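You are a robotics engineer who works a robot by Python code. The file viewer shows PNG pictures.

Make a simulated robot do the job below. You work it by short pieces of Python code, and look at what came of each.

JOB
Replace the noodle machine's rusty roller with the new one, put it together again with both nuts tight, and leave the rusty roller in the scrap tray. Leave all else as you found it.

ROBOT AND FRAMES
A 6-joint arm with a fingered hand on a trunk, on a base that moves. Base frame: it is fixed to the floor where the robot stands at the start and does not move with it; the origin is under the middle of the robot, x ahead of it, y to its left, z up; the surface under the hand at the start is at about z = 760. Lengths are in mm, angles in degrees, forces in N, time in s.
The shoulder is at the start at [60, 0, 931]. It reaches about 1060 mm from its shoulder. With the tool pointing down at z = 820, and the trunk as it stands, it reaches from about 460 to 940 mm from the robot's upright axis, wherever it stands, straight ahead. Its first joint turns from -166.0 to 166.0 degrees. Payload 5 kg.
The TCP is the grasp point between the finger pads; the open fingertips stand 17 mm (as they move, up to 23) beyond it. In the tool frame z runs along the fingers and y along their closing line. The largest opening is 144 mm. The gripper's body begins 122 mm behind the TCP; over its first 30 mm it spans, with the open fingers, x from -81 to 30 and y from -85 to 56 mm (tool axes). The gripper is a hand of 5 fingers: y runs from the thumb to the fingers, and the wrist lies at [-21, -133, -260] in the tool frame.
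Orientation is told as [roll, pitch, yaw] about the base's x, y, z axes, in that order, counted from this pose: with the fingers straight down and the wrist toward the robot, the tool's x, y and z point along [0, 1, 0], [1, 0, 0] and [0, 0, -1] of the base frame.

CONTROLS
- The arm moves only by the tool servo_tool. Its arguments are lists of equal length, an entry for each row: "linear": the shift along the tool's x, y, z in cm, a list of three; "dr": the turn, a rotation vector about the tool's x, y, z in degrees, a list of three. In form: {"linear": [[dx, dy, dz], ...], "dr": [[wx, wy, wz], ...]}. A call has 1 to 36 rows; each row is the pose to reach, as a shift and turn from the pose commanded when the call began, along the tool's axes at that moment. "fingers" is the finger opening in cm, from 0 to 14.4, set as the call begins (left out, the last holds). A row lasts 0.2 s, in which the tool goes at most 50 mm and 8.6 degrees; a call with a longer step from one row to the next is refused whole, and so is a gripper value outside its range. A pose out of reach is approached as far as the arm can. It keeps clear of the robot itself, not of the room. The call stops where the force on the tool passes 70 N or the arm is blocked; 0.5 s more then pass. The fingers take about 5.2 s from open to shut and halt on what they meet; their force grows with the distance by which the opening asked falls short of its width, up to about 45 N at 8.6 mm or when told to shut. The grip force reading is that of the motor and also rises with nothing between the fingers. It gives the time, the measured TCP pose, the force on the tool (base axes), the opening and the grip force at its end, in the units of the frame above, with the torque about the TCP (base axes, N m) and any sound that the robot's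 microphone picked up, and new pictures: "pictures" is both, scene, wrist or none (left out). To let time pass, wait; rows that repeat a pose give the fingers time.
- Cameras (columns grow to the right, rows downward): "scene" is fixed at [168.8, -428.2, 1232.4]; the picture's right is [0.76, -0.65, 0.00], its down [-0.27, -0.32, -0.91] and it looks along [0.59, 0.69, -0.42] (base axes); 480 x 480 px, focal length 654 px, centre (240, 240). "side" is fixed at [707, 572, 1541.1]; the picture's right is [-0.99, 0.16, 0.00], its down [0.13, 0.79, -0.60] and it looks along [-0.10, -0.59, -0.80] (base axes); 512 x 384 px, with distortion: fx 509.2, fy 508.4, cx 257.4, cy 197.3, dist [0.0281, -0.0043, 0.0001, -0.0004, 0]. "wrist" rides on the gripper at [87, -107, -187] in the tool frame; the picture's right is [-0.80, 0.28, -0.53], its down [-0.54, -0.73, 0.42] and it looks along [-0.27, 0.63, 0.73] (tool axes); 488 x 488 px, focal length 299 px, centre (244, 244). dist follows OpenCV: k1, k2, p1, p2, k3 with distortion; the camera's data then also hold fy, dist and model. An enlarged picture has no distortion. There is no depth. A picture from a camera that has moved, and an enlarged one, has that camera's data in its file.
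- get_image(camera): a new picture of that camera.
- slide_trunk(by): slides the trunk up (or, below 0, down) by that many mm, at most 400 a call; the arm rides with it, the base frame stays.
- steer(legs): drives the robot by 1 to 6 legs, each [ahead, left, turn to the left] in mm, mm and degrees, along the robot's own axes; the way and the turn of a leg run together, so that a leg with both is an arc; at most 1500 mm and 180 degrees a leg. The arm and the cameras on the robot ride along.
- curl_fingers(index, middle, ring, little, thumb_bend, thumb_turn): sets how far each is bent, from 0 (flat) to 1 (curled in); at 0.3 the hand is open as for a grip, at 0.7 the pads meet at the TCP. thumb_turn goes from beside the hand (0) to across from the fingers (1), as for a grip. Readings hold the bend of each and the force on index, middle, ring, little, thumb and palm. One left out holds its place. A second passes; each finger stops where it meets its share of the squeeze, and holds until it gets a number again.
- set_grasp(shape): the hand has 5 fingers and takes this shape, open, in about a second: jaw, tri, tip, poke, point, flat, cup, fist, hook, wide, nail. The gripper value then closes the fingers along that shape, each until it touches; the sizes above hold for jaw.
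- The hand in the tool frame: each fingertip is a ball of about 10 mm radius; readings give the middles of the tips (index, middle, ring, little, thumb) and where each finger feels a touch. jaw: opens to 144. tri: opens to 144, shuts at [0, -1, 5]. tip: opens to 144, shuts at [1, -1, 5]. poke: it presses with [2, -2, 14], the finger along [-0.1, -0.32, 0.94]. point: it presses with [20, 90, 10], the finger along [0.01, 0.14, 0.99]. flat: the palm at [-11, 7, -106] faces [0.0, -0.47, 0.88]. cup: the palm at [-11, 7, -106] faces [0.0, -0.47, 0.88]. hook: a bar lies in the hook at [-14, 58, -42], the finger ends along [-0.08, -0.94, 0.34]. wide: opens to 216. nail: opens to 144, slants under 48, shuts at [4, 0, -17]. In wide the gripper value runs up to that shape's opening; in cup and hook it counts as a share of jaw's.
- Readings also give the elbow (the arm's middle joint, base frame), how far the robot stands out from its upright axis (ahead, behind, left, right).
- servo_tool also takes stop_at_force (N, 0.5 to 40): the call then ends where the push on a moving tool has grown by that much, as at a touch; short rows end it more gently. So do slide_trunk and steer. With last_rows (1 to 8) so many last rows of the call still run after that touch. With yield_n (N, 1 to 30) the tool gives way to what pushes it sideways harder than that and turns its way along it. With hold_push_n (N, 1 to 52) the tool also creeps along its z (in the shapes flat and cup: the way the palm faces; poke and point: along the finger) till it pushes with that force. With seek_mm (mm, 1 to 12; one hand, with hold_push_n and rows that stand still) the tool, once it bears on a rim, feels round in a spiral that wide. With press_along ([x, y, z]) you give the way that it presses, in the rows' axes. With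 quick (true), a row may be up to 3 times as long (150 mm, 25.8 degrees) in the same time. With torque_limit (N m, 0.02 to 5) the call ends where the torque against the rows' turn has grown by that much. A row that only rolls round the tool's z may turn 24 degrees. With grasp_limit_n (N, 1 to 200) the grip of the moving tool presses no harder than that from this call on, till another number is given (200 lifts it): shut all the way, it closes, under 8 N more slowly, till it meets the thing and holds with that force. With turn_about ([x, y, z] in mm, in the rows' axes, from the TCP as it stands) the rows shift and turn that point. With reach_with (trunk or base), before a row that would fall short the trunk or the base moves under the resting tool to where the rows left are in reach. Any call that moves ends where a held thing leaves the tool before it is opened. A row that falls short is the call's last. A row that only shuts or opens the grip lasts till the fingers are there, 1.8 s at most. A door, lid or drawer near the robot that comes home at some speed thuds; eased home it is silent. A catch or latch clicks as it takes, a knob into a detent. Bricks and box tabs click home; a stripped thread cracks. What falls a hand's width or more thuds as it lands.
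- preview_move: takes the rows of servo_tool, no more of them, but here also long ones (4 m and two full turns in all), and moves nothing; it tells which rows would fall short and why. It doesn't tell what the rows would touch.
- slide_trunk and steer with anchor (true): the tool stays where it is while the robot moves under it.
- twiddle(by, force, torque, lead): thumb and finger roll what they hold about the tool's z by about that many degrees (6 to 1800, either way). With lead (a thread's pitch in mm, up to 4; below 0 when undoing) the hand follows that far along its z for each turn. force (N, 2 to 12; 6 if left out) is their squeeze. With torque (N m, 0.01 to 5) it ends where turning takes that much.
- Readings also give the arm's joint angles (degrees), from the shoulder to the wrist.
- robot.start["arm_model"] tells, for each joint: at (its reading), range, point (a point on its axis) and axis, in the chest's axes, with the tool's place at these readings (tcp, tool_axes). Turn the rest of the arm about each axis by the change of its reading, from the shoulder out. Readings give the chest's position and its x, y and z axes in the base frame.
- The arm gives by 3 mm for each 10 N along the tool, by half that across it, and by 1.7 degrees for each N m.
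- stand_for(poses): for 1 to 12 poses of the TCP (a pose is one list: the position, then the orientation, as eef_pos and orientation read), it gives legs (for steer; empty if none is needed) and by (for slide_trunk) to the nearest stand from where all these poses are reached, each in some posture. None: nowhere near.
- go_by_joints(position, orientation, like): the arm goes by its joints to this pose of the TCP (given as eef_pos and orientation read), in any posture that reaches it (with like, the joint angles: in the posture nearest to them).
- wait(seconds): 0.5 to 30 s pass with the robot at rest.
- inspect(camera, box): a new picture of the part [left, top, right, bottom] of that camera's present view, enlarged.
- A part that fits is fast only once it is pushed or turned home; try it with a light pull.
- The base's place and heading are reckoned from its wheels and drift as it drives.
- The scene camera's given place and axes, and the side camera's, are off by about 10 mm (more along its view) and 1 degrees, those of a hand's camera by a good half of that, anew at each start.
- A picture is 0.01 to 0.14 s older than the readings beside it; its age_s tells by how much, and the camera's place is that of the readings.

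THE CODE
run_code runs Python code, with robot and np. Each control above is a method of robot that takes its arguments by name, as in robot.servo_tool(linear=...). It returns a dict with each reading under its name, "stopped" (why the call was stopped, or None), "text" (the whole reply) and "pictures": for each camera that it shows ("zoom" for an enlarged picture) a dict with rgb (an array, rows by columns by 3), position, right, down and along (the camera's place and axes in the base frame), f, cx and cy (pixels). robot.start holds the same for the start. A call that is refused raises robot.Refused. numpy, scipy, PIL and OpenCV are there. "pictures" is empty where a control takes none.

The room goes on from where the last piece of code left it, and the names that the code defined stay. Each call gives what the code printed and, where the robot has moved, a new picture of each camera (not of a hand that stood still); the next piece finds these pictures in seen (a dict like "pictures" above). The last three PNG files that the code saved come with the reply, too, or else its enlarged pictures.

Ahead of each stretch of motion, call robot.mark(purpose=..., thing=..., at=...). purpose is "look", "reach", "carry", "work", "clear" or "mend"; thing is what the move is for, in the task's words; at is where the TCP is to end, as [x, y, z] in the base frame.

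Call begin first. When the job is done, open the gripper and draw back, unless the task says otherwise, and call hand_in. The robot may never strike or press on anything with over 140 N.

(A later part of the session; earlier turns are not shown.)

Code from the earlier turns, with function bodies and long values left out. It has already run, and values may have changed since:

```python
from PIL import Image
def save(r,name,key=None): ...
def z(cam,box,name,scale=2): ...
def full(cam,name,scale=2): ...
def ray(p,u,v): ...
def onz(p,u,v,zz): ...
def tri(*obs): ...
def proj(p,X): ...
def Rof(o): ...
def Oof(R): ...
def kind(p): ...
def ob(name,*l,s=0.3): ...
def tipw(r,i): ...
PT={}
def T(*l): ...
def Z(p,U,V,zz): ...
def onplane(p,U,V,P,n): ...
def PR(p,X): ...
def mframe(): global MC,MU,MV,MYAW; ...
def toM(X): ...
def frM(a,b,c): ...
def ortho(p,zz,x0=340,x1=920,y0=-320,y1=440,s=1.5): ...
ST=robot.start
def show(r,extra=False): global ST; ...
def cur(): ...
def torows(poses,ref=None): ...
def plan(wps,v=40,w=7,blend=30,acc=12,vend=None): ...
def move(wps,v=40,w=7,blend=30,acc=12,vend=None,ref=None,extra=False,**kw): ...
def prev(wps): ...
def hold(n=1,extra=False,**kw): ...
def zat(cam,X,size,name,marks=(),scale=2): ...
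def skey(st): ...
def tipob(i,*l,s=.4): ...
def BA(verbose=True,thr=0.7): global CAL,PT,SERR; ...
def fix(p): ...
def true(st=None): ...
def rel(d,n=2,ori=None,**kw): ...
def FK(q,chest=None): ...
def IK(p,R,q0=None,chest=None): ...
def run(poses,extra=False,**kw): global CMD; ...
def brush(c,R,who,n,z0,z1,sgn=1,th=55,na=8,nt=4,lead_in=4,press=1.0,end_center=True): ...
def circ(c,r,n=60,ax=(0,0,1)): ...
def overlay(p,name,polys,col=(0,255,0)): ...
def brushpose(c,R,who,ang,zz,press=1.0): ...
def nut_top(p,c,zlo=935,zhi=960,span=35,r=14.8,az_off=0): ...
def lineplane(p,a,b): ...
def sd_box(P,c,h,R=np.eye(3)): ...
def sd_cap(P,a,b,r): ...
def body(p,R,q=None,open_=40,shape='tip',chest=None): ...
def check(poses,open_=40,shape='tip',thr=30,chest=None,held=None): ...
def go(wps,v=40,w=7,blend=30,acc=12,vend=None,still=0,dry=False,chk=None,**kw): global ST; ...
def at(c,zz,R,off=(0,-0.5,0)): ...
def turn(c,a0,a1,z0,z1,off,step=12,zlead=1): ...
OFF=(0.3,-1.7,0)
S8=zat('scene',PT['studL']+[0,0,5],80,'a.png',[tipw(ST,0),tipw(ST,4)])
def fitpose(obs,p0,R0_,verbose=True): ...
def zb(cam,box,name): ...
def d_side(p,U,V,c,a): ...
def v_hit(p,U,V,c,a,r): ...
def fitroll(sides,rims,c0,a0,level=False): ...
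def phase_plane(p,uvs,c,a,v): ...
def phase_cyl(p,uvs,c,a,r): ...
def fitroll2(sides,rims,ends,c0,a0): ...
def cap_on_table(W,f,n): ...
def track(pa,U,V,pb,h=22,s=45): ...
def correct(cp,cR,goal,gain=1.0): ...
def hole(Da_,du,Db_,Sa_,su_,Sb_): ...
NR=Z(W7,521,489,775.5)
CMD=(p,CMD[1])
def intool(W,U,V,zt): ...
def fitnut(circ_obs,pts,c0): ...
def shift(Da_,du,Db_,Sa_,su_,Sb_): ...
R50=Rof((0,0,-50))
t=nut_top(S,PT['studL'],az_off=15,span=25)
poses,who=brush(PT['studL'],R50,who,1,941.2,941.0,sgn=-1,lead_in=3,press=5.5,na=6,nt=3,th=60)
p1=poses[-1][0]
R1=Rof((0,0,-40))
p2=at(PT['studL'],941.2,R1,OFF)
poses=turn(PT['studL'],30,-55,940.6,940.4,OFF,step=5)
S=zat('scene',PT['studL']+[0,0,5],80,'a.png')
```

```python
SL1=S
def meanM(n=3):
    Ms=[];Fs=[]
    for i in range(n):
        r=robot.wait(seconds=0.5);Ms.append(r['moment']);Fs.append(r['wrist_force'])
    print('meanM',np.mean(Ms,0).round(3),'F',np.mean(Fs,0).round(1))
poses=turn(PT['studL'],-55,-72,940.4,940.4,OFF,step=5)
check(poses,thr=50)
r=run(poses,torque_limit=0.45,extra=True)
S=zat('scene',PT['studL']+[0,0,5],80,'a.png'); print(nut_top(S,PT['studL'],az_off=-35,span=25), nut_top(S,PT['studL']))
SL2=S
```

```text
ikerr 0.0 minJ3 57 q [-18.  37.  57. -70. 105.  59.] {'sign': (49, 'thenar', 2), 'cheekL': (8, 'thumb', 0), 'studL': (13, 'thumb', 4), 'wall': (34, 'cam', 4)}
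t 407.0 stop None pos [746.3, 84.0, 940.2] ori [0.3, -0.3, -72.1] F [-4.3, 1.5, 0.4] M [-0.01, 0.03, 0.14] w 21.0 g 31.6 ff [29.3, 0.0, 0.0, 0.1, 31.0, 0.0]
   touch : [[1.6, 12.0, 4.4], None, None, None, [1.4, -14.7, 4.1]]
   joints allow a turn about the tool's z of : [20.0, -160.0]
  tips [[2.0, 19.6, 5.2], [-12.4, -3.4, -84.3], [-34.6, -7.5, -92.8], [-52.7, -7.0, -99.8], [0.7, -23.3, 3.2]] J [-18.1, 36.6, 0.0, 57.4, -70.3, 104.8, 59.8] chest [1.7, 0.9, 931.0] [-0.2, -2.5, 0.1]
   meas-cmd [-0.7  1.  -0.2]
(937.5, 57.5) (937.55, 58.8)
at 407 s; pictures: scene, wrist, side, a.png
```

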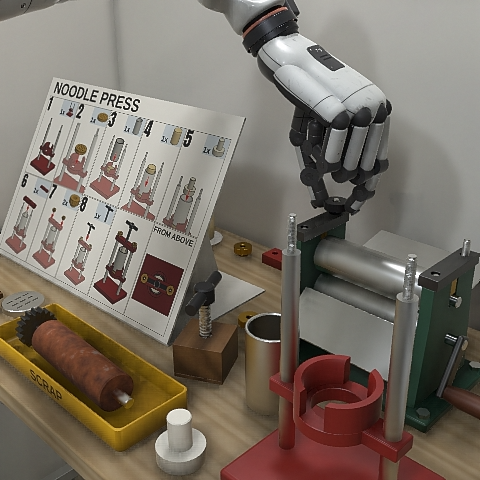

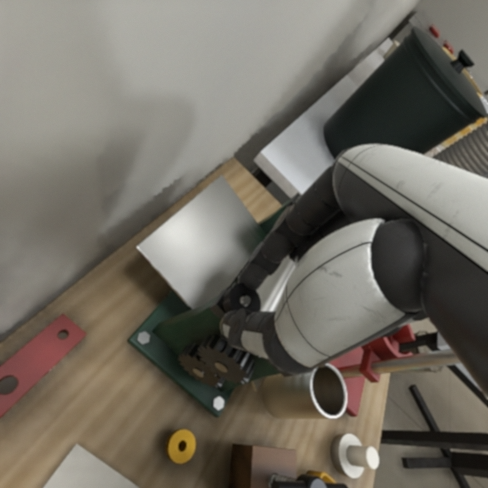

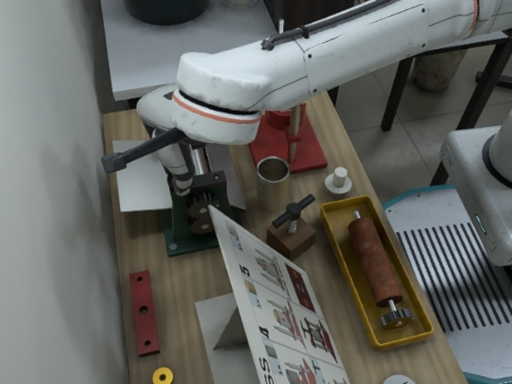

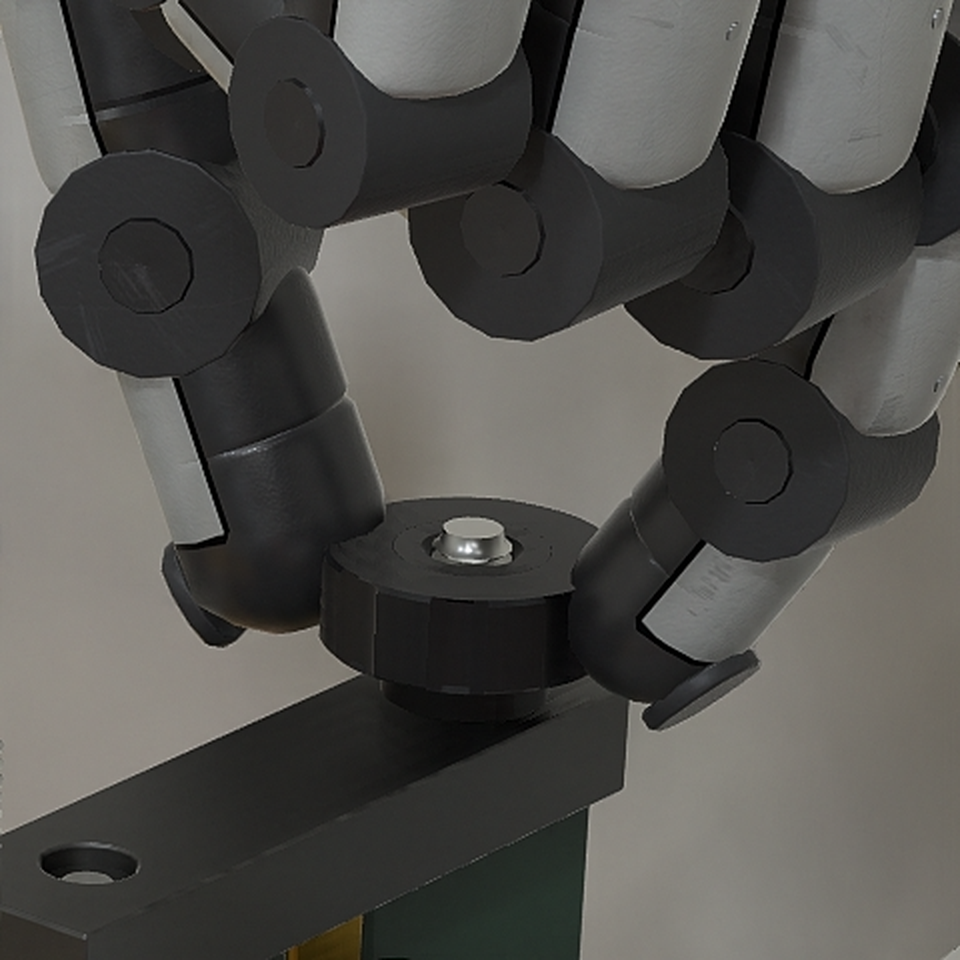

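```python
r=run([CMD],fingers=3.8)
r=run(turn(PT['studL'],-72,-12,940.4,940.5,OFF,step=15))
r=run([CMD],fingers=0,grasp_limit_n=32,extra=True)
SL3=zat('scene',PT['studL']+[0,0,5],80,'b.png')
poses=turn(PT['studL'],-12,-62,940.5,940.4,OFF,step=4)
r=run(poses,torque_limit=0.42,extra=True)
S=zat('scene',PT['studL']+[0,0,5],80,'a.png'); print(nut_top(S,PT['studL'],az_off=-35,span=25), nut_top(S,PT['studL']))
SL4=S
```

```text
t 408.5 stop None pos [746.7, 83.9, 940.2] ori [0.1, -0.1, -72.0] F [0.3, 0.4, -0.5] M [-0.01, -0.02, 0.01] w 38.9 g 0.0 ff [0.1, 0.0, 0.0, 0.1, 0.0, 0.1]
   mean force : [-0.66, 0.42, -0.6]
   joints allow a turn about the tool's z of : [20.0, -160.0]
   meas-cmd [-0.3  0.9 -0.2]
t 410.0 stop None pos [748.2, 85.2, 941.2] ori [-0.1, -0.1, -12.1] F [0.0, 0.3, 0.0] M [-0.01, -0.01, 0.01] w 38.9 g 0.2 ff [0.0, 0.0, 0.1, 0.0, 0.0, 0.0]
   joints allow a turn about the tool's z of : [80.0, -100.0]
   meas-cmd [-0.2  1.1  0.7]
t 411.6 stop None pos [748.3, 85.3, 940.7] ori [0.0, -0.1, -12.4] F [0.9, 1.2, 0.2] M [0.01, 0.03, 0.03] w 22.2 g 17.4 ff [25.7, 0.1, 0.1, 0.1, 25.5, 0.0]
   mean force : [-0.17, -0.17, 0.05]
   touch : [[0.4, 12.0, 5.1], None, None, None, [-4.1, -16.3, 4.0]]
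   joints allow a turn about the tool's z of : [80.0, -100.0]
  tips [[0.1, 19.4, 5.0], [-12.7, -4.6, -78.4], [-35.2, -8.7, -88.6], [-52.0, -9.0, -95.9], [-3.3, -24.3, 4.1]] J [-9.4, 18.7, 0.0, 84.0, -32.3, 50.9, 18.2] chest [1.7, 0.7, 931.0] [-0.2, -2.5, 0.1]
   meas-cmd [-0.1  1.2  0.2]
t 415.3 stop None pos [745.0, 81.9, 941.1] ori [0.1, -0.1, -62.1] F [-3.6, -2.2, 0.1] M [-0.07, 0.03, 0.3] w 20.8 g 31.8 ff [30.9, 0.0, 0.1, 0.0, 31.7, 0.1]
   touch : [[3.1, 12.0, 5.1], None, None, None, [0.1, -15.8, 4.4]]
   joints allow a turn about the tool's z of : [30.0, -150.0]
  tips [[4.2, 18.5, 4.5], [-12.4, -3.1, -83.3], [-35.3, -6.4, -93.7], [-52.6, -7.8, -99.8], [-1.9, -23.4, 4.8]] J [-17.5, 31.9, 0.0, 64.7, -65.3, 93.6, 57.7] chest [1.1, 0.5, 931.0] [-0.4, -2.6, 0.1]
   meas-cmd [-2.3 -1.2  0.7]
(937.5, 56.3) (937.5, 57.2)
at 415 s; pictures: scene, wrist, side, b.png, a.png
```

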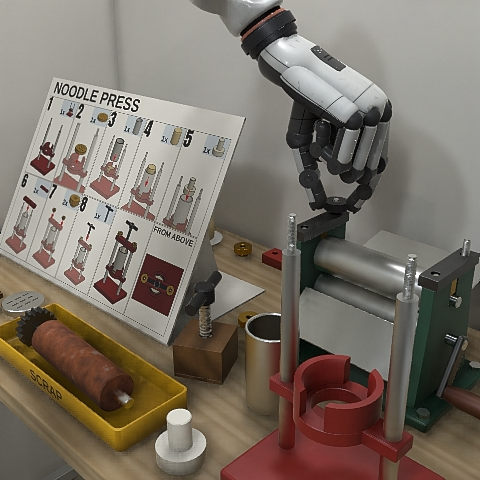

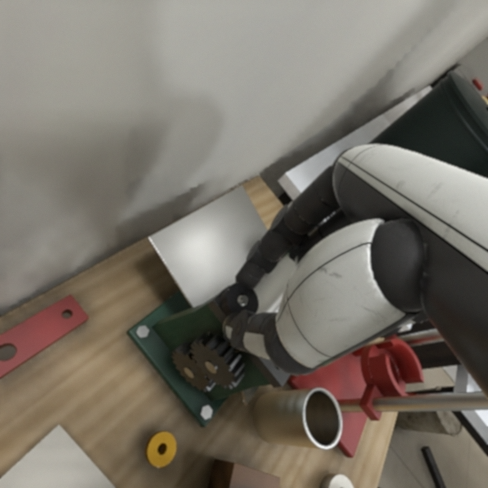

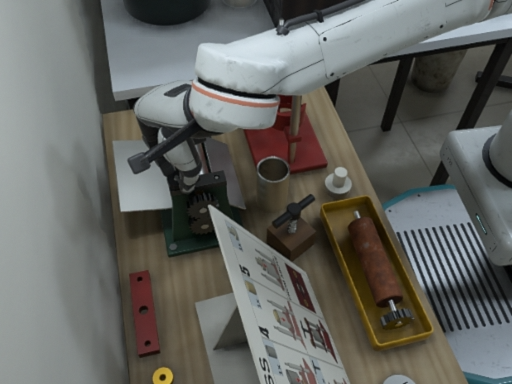

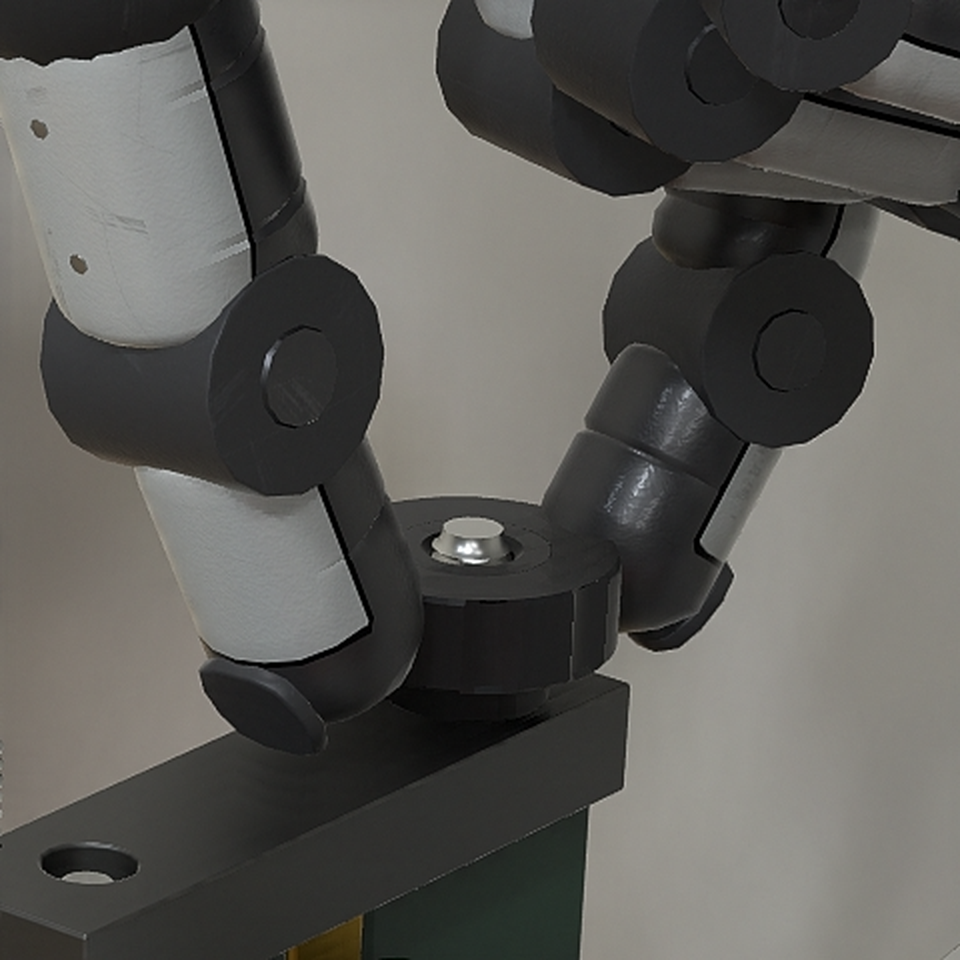

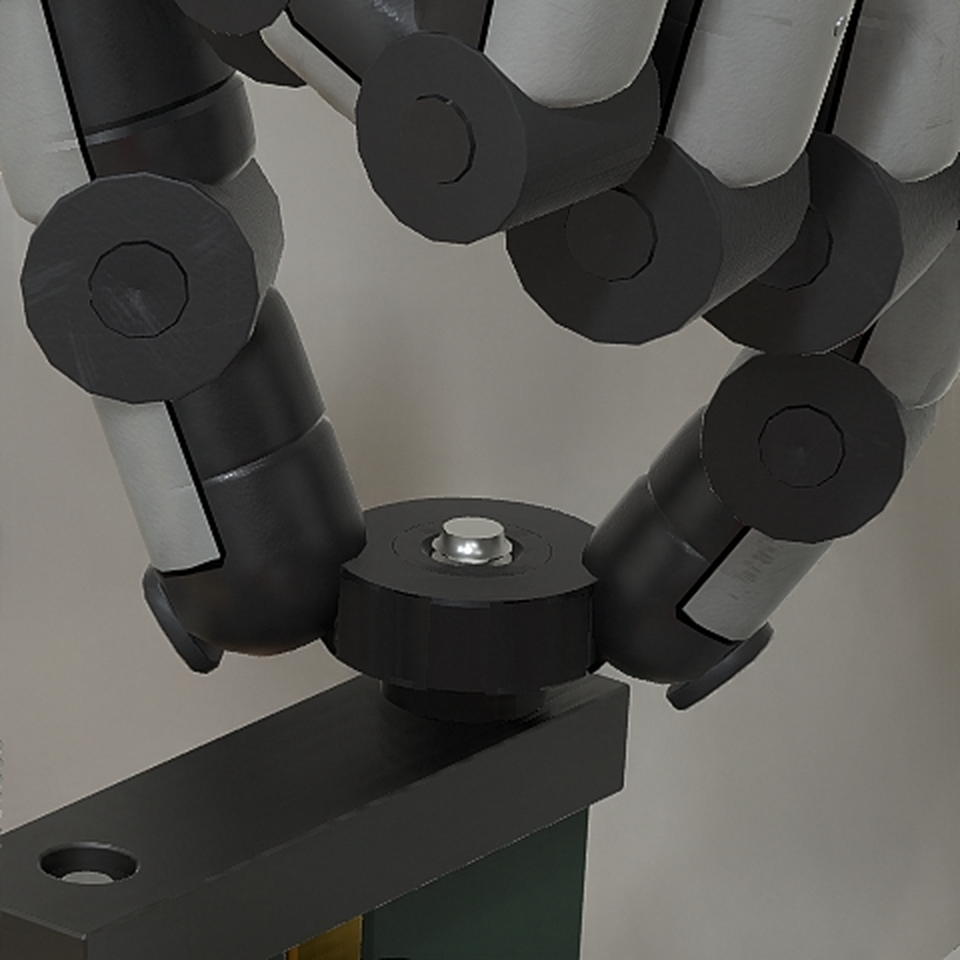

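```python
def edge_v(p,u0,u1,v0,v1):
    g=p['rgb'].astype(float).mean(2)[v0:v1,u0:u1];out=[]
    for j in range(g.shape[1]):
        c=g[:,j];hi=np.median(c[:4]);lo=np.median(c[-4:]);out.append(v0+np.sum((c-lo)/(hi-lo)))
    return np.mean(out)
SL5=zat('scene',PT['studL']+[0,0,5],80,'a.png')
for n,p in [('S8',S8),('SL1',SL1),('SL2',SL2),('SL3',SL3),('SL4',SL4),('SL5',SL5)]:
    print(n,p['rgb'].shape,p['f'],p['cx'],p['cy'],round(edge_v(p,215,258,240,257),3))
print('px/mm',(PR(SL4,PT['studL'])-PR(SL4,PT['studL']+[0,0,1]))/2)
ims=[]
for p in (S8,SL1,SL2,SL3,SL4):
    c=p['rgb'][240:370,150:320].astype(float);c=np.clip((c/80)**.8*255,0,255).astype(np.uint8);ims.append(np.array(Image.fromarray(c).resize((510,390),Image.LANCZOS)))
ims.append(ims[-1]*0)
Image.fromarray(np.vstack([np.hstack(ims[:2]),np.hstack(ims[2:4]),np.hstack(ims[4:])])).save('b.png')
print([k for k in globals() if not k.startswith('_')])
```

```text
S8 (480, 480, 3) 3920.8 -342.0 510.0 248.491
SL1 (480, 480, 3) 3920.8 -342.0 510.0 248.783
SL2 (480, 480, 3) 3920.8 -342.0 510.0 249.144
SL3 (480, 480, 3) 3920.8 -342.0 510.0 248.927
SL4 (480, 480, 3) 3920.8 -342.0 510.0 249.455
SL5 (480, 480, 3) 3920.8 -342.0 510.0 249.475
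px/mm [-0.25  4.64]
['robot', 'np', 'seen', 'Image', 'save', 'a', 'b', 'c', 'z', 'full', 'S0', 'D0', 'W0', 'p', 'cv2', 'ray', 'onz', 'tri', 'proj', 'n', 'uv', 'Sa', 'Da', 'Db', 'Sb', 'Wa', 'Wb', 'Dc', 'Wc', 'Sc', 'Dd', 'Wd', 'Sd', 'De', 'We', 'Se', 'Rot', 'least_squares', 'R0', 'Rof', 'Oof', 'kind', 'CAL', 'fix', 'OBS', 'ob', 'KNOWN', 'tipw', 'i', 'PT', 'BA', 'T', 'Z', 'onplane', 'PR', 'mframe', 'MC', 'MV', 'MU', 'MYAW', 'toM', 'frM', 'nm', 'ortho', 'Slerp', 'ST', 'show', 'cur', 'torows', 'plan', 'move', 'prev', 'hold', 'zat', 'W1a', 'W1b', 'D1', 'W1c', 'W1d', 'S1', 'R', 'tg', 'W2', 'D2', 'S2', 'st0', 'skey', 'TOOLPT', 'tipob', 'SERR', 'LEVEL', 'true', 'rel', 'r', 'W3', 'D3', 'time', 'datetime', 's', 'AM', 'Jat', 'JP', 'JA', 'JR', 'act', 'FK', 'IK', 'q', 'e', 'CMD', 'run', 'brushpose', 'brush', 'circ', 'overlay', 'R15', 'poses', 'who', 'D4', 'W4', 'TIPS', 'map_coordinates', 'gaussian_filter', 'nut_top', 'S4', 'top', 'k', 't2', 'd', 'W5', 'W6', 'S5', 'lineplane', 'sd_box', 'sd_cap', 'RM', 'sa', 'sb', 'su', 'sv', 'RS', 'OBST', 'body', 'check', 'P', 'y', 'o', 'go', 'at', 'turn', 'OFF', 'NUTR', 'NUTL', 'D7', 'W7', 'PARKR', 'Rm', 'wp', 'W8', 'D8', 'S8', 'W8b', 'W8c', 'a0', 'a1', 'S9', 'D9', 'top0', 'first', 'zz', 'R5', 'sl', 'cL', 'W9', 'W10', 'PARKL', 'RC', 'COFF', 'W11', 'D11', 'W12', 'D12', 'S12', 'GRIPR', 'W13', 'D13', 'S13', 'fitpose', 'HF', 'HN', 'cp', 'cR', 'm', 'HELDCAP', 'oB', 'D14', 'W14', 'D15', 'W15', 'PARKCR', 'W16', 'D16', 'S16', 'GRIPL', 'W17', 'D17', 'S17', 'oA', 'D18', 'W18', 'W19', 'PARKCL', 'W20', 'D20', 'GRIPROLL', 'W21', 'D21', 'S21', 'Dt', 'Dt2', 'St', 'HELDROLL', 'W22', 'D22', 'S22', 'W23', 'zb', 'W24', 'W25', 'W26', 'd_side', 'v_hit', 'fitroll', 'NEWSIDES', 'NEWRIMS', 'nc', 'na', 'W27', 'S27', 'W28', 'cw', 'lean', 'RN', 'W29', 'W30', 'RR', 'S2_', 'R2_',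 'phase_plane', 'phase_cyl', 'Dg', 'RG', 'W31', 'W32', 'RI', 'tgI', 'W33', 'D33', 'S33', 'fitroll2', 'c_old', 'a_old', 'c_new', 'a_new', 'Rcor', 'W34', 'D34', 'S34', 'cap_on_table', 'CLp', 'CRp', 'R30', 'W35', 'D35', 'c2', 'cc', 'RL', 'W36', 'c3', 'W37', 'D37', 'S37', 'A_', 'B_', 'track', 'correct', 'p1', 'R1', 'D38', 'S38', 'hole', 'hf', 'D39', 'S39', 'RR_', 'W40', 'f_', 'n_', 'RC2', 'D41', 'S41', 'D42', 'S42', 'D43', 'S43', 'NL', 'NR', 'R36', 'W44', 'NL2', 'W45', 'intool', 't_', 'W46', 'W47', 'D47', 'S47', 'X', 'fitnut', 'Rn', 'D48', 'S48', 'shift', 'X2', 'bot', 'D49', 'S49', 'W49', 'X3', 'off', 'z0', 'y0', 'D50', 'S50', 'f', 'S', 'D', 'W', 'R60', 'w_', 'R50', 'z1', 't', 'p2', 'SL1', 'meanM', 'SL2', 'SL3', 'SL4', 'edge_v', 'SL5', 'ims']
at 415 s; pictures: a.png, b.png
```

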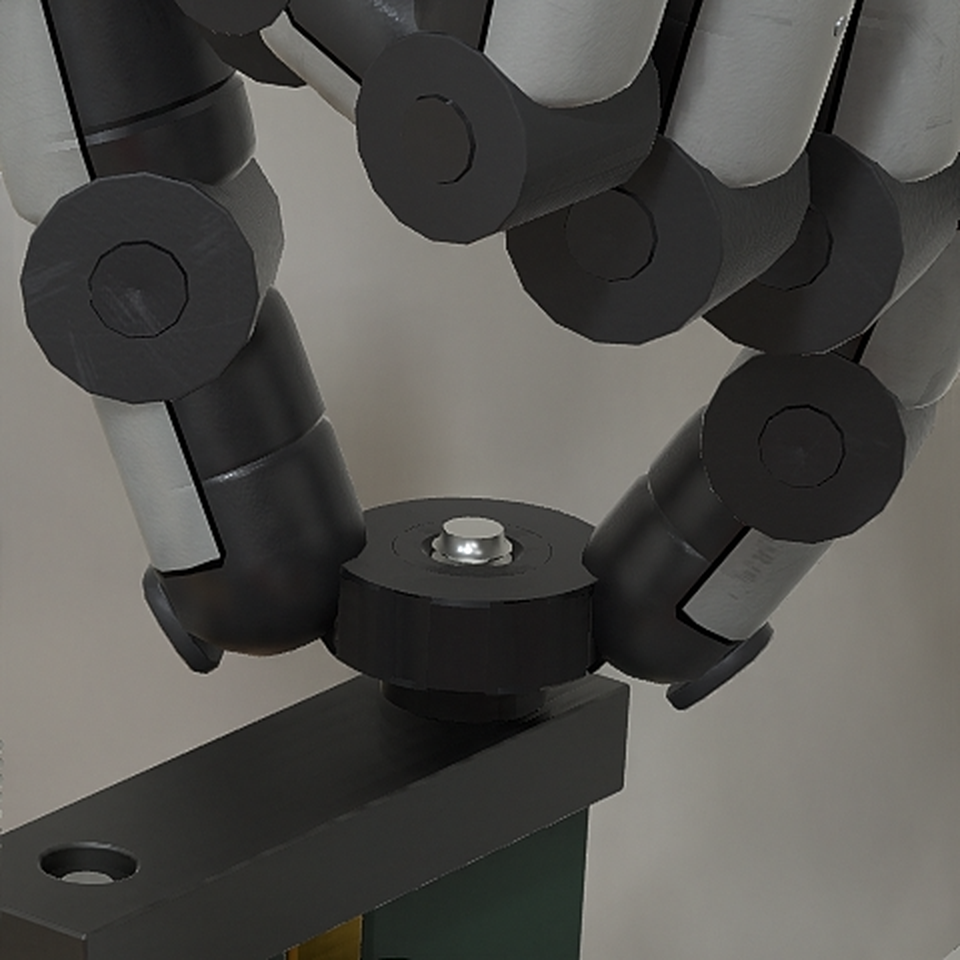

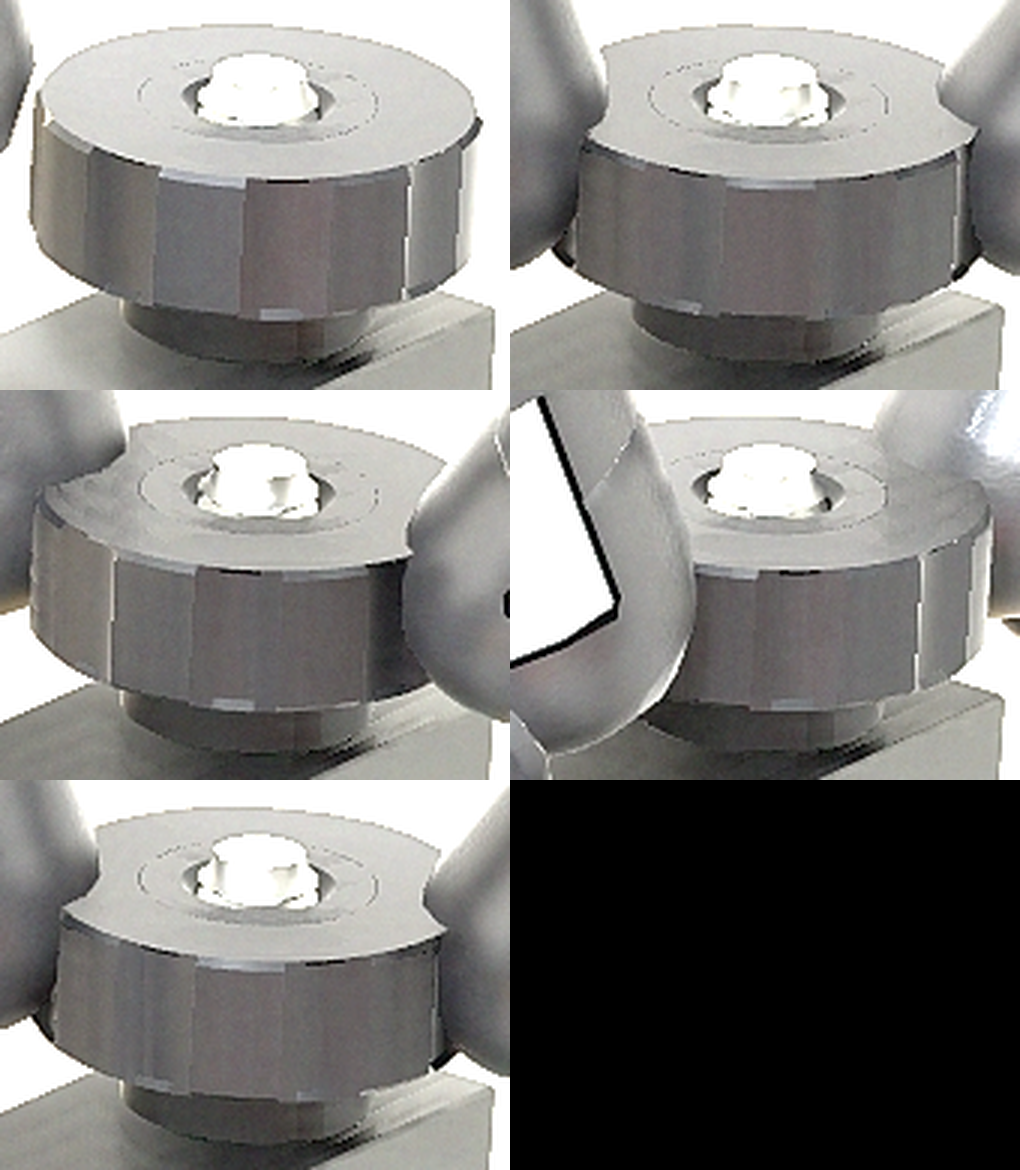

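```python
for a_ in (-75,-80,-85,-90,-95):
    R=Rof((0,0,a_));print(a_,end=' ');check([(at(PT['studL'],940.4,R,OFF),R)],thr=70)
poses=turn(PT['studL'],-62,-88,940.4,940.4,OFF,step=3)
lin,dr=torows(poses,CMD);print(robot.preview_move(linear=lin,dr=dr)['text'])
```

```text
-75 ikerr 0.0 minJ3 54 q [-18.  39.  54. -72. 109.  59.] {'wall': (27, 'cam', 0), 'sign': (50, 'thenar', 0), 'cheekL': (10, 'thumb', 0), 'studL': (13, 'thumb', 0), 'feed': (53, 'index', 0)}
-80 ikerr 0.0 minJ3 49 q [-18.  42.  49. -75. 115.  59.] {'wall': (16, 'cam', 0), 'sign': (52, 'thenar', 0), 'cheekL': (11, 'thumb', 0), 'studL': (13, 'thumb', 0), 'feed': (53, 'index', 0)}
-85 ikerr 0.0 minJ3 44 q [-18.  45.  44. -79. 122.  58.] {'wall': (5, 'cam', 0), 'sign': (54, 'thenar', 0), 'cheekL': (11, 'thumb', 0), 'studL': (13, 'thumb', 0), 'feed': (53, 'index', 0)}
-90 ikerr 0.0 minJ3 37 q [-18.  49.  37. -83. 131.  55.] {'wall': (-5, 'cam', 0), 'sign': (57, 'thenar', 0), 'cheekL': (11, 'thumb', 0), 'studL': (13, 'thumb', 0), 'feed': (53, 'index', 0)}
-95 ikerr 0.0 minJ3 29 q [-18.  54.  29. -91. 141.  49.] {'wall': (-14, 'cam', 0), 'sign': (58, 'wrist', 0), 'cheekL': (10, 'thumb', 0), 'studL': (13, 'thumb', 0), 'feed': (53, 'index', 0)}
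every row is in reach
fingertips at the last pose, as now bent (base frame): [[751.0, 66.0, 935.0], [734.0, 86.0, 1023.0], [711.0, 88.0, 1033.0], [693.0, 90.0, 1040.0], [744.0, 106.0, 936.0]]
at 415 s; pictures: scene, wrist, side
```

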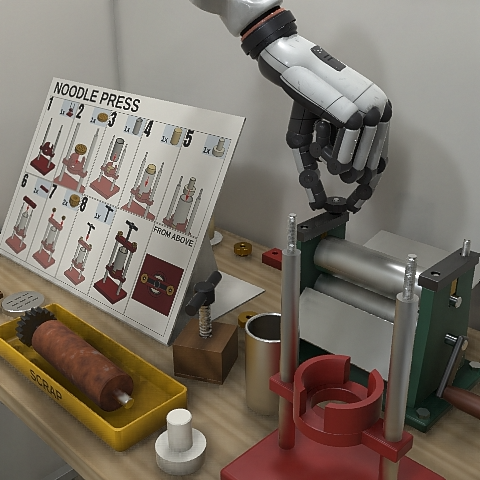

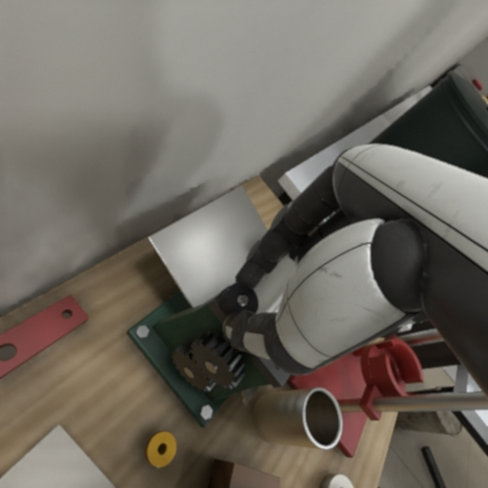

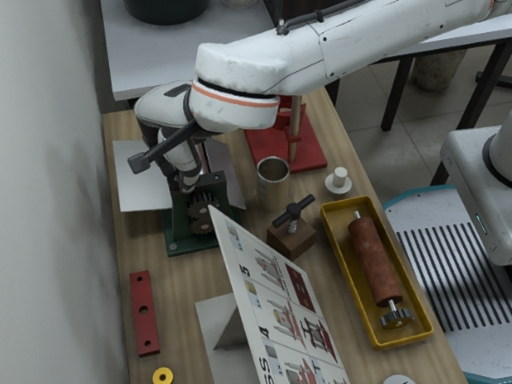

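```python
poses=turn(PT['studL'],-62,-77,940.4,940.4,OFF,step=4)
r=run(poses,torque_limit=0.3,extra=True)
SL6=zat('scene',PT['studL']+[0,0,5],80,'a.png');print(edge_v(SL6,215,258,240,257))
print(r['text'])
```

```text
t 416.6 stop None pos [747.0, 82.9, 940.0] ori [0.1, -0.4, -76.5] F [-7.1, -3.7, -0.4] M [-0.06, -0.02, 0.39] w 21.0 g 31.9 ff [32.2, 0.0, 0.0, 0.1, 33.0, 0.0]
   touch : [[4.1, 12.0, 5.0], None, None, None, [-0.7, -16.1, 4.2]]
   joints allow a turn about the tool's z of : [10.0, -170.0]
  tips [[6.0, 17.8, 5.0], [-12.4, -3.1, -83.3], [-35.3, -6.4, -93.7], [-52.6, -7.8, -99.8], [-1.9, -23.4, 4.8]] J [-18.3, 39.1, 0.0, 53.4, -72.9, 110.4, 59.7] chest [1.6, 0.7, 930.9] [-0.2, -2.5, 0.1]
   meas-cmd [ 0.1 -0.1 -0.4]
249.44881128227877
time: 416.6
eef_pos: [747.0, 82.9, 940.0]
orientation: [0.1, -0.4, -76.5]
wrist_force: [-7.1, -3.7, -0.4]
moment: [-0.06, -0.02, 0.39]
width: 21.0
grip_force: 31.9
shape: tip
bend: [0.65, 1.0, 1.0, 1.0, 0.63, 1.0]
finger forces: [32.2, 0.0, 0.0, 0.1, 33.0, 0.0]
fingertips: [[6.0, 17.8, 5.0], [-12.4, -3.1, -83.3], [-35.3, -6.4, -93.7], [-52.6, -7.8, -99.8], [-1.9, -23.4, 4.8]]
touch: [[4.1, 12.0, 5.0], -, -, -, [-0.7, -16.1, 4.2]]
joint angles: [-18.3, 39.1, 0.0, 53.4, -72.9, 110.4, 59.7]
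elbow: [300.1, 78.3, 1182.0]
joints allow a turn about the tool's z of: [10.0, -170.0]
trunk travel left (down, up): [-340.0, 250.0]
robot x, y, heading: [-0.2, -2.5, 0.1]
stands out: [819.0, 319.0, 319.0, 319.0]
chest position: [1.6, 0.7, 930.9]
chest axes: [[1.0, 0.0002, -0.0013], [-0.0002, 1.0, -0.0008], [0.0013, 0.0008, 1.0]]
at 417 s; pictures: scene, wrist, side, a.png
```

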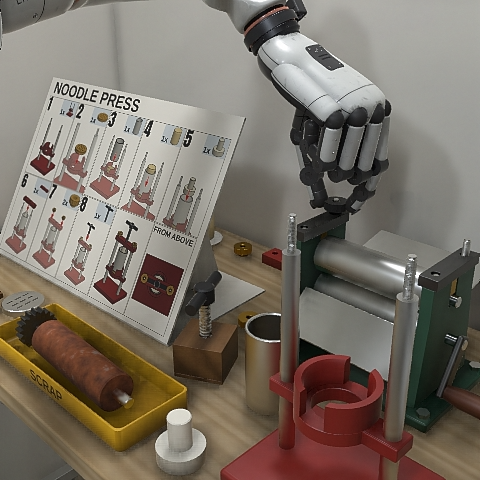

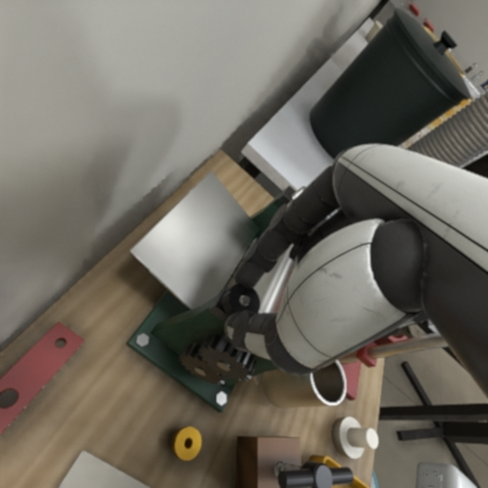

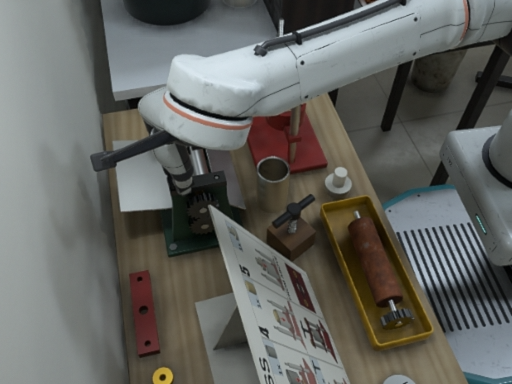

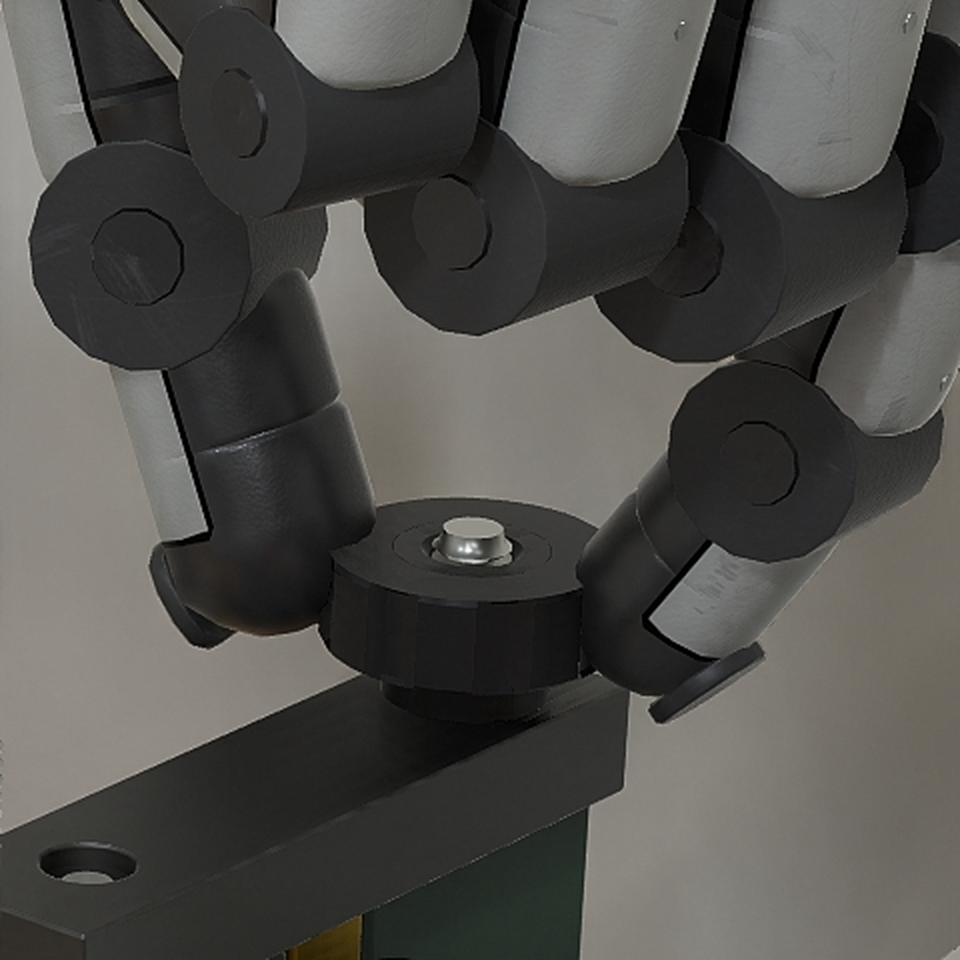

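```python
robot.mark(purpose='clear',thing='left nut',at=[747,84,940])
r=run([CMD],fingers=4.2)
SL7=zat('scene',PT['studL']+[0,0,5],80,'a.png');print(edge_v(SL7,215,258,240,257))
ims=[]
for p in (S8,SL4,SL6,SL7):
    c=p['rgb'][240:370,150:320].astype(float);c=np.clip((c/80)**.8*255,0,255).astype(np.uint8);ims.append(np.array(Image.fromarray(c).resize((510,390),Image.LANCZOS)))
Image.fromarray(np.vstack([np.hstack(ims[:2]),np.hstack(ims[2:4])])).save('b.png')
R40=Rof((0,0,40));print(NR)
wp=[((747,80,985),(0,0,-60)),((740,-130,985),(0,0,15)),((655,-235,930),R40),(at(NR,860,R40,OFF),R40),(at(NR,805,R40,OFF),R40)]
poses=go(wp,v=45,w=8,blend=[15,50,40,20],dry=True,chk=dict(thr=60))
```

```text
t 419.3 stop None pos [746.9, 82.8, 940.1] ori [0.0, -0.5, -75.7] F [1.0, -0.8, -0.3] M [-0.01, 0.03, 0.02] w 41.5 g 0.0 ff [0.1, 0.0, 0.0, 0.0, 0.1, 0.0]
   mean force : [4.54, -4.07, 1.73]
   joints allow a turn about the tool's z of : [20.0, -170.0]
   meas-cmd [ 0.  -0.2 -0.3]
248.74491748216516
[ 629.58 -230.55  775.5 ]
21 rows ikerr 0.0 minJ3 53 q [  35.   29.   89.   24.   69. -115.] {'wall': (25, 'cam', 0), 'sign': (51, 'thenar', 0), 'cheekL': (13, 'thumb', 0), 'studL': (13, 'thumb', 0), 'feed': (57, 'index', 0), 'studR': (29, 'index', 10), 'cheekR': (46, 'index', 10), 'crank': (35, 'index', 20), 'table2': (36, 'thumb', 20)}
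at 419 s; pictures: scene, wrist, side, a.png, b.png
```

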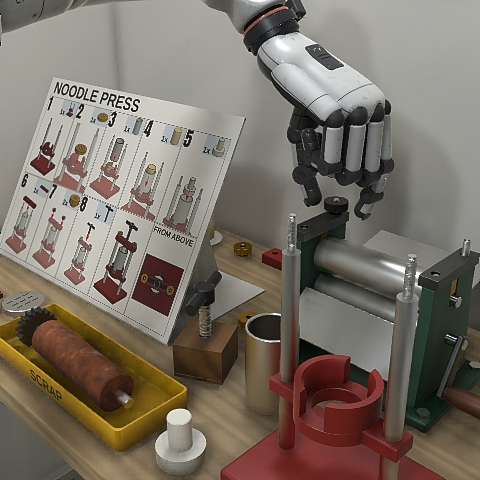

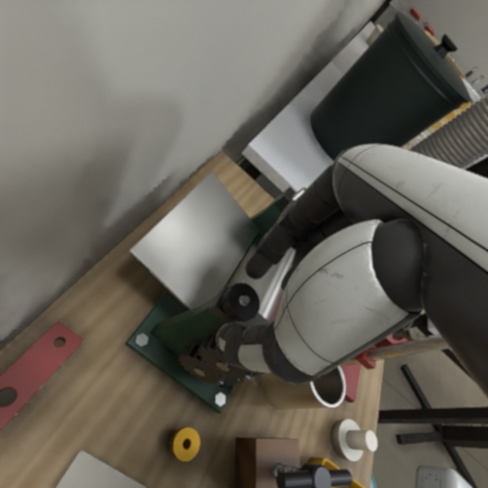

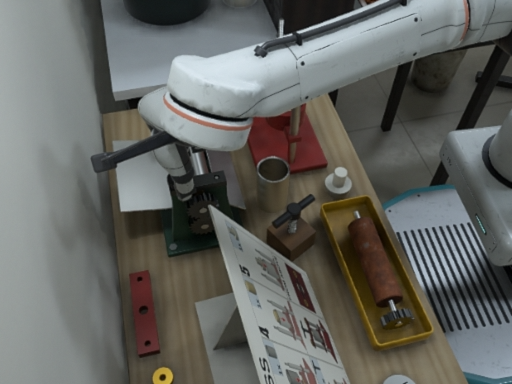

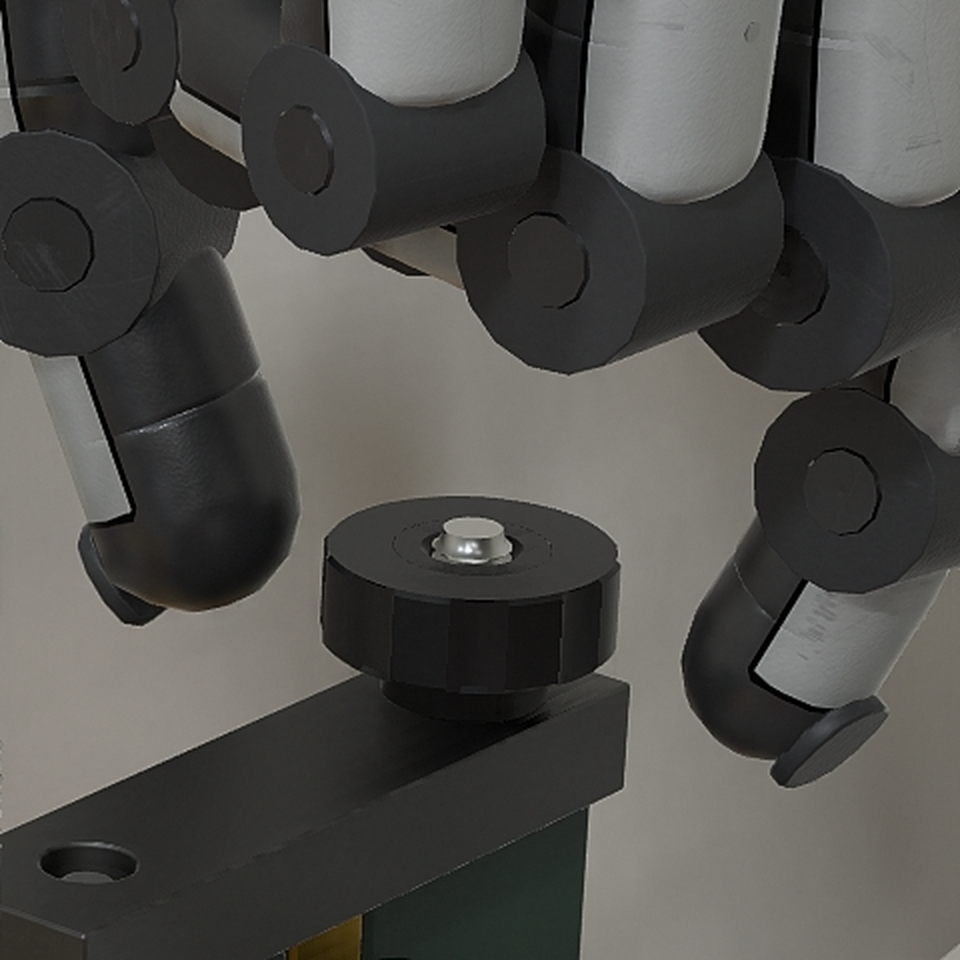

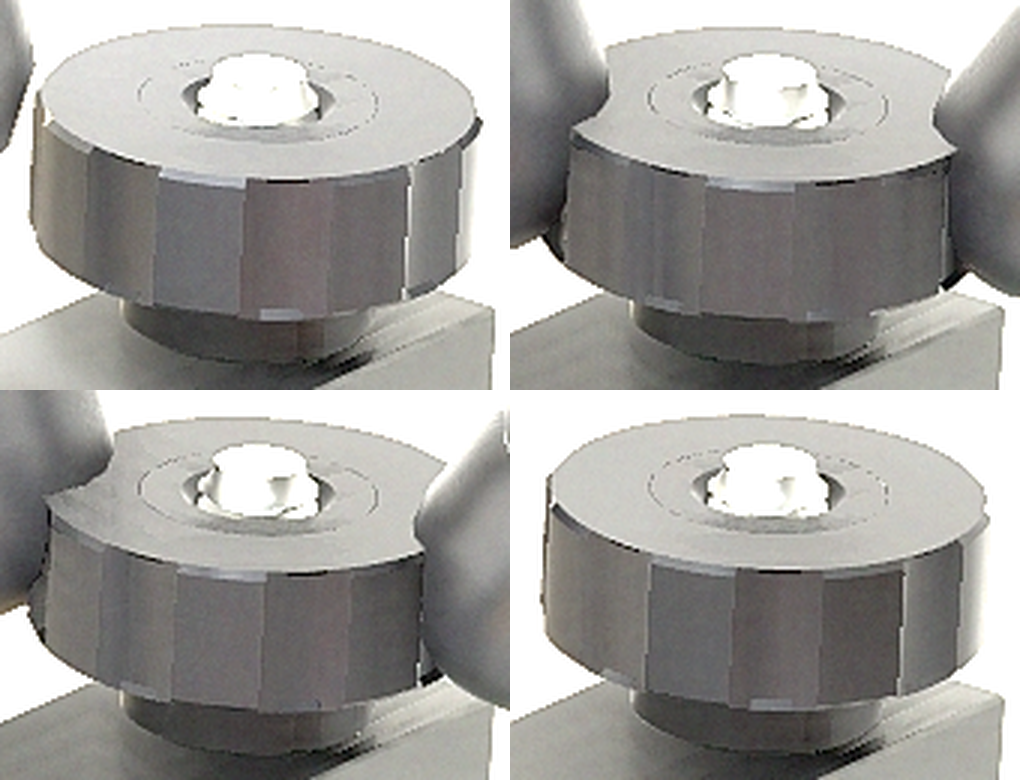

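```python
robot.mark(purpose='reach',thing='right nut',at=[630,-230,778])
wp=[((746,78,990),(0,0,-60)),((740,-130,990),(0,0,15)),((655,-235,930),R40),(at(NR,860,R40,OFF),R40),(at(NR,805,R40,OFF),R40)]
r=go(wp,v=42,w=7.5,blend=[15,50,40,20],chk=dict(thr=40))
W60=zat('wrist',NR,140,'a.png',marks=[NR]);D60=zat('side',NR,90,'b.png',marks=[NR])
SL8=zat('scene',PT['studL']+[0,0,5],80,'c.png');print(edge_v(SL8,215,258,240,257),ST['fingertips'])
```

```text
22 rows ikerr 0.0 minJ3 53 q [  35.   29.   89.   24.   69. -115.] {'wall': (26, 'cam', 0), 'cheekL': (13, 'thumb', 0), 'studL': (13, 'thumb', 0), 'studR': (34, 'index', 11), 'crank': (35, 'index', 21), 'table2': (36, 'thumb', 21)}
t 424.6 stop None pos [630.3, -230.1, 804.3] ori [0.2, 0.1, 39.8] F [0.1, -0.7, 0.4] M [0.05, -0.03, 0.01] w 41.4 g 0.1 ff [0.0, 0.1, 0.0, 0.1, 0.1, 0.0]
   joints allow a turn about the tool's z of : [50.0, -50.0]
   meas-cmd [-0.8 -0.4 -0.7]
a.png [ 629.6 -230.6  775.5] [491.5 487.5]
b.png [ 629.6 -230.6  775.5] [508.3 387.6]
248.6724583135364 [[-0.4, 34.5, 7.1], [-11.9, -5.5, -66.9], [-36.0, -10.3, -79.3], [-50.6, -11.5, -87.7], [-0.4, -33.7, 3.7]]
at 425 s; pictures: scene, wrist, side, a.png, b.png, c.png
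```

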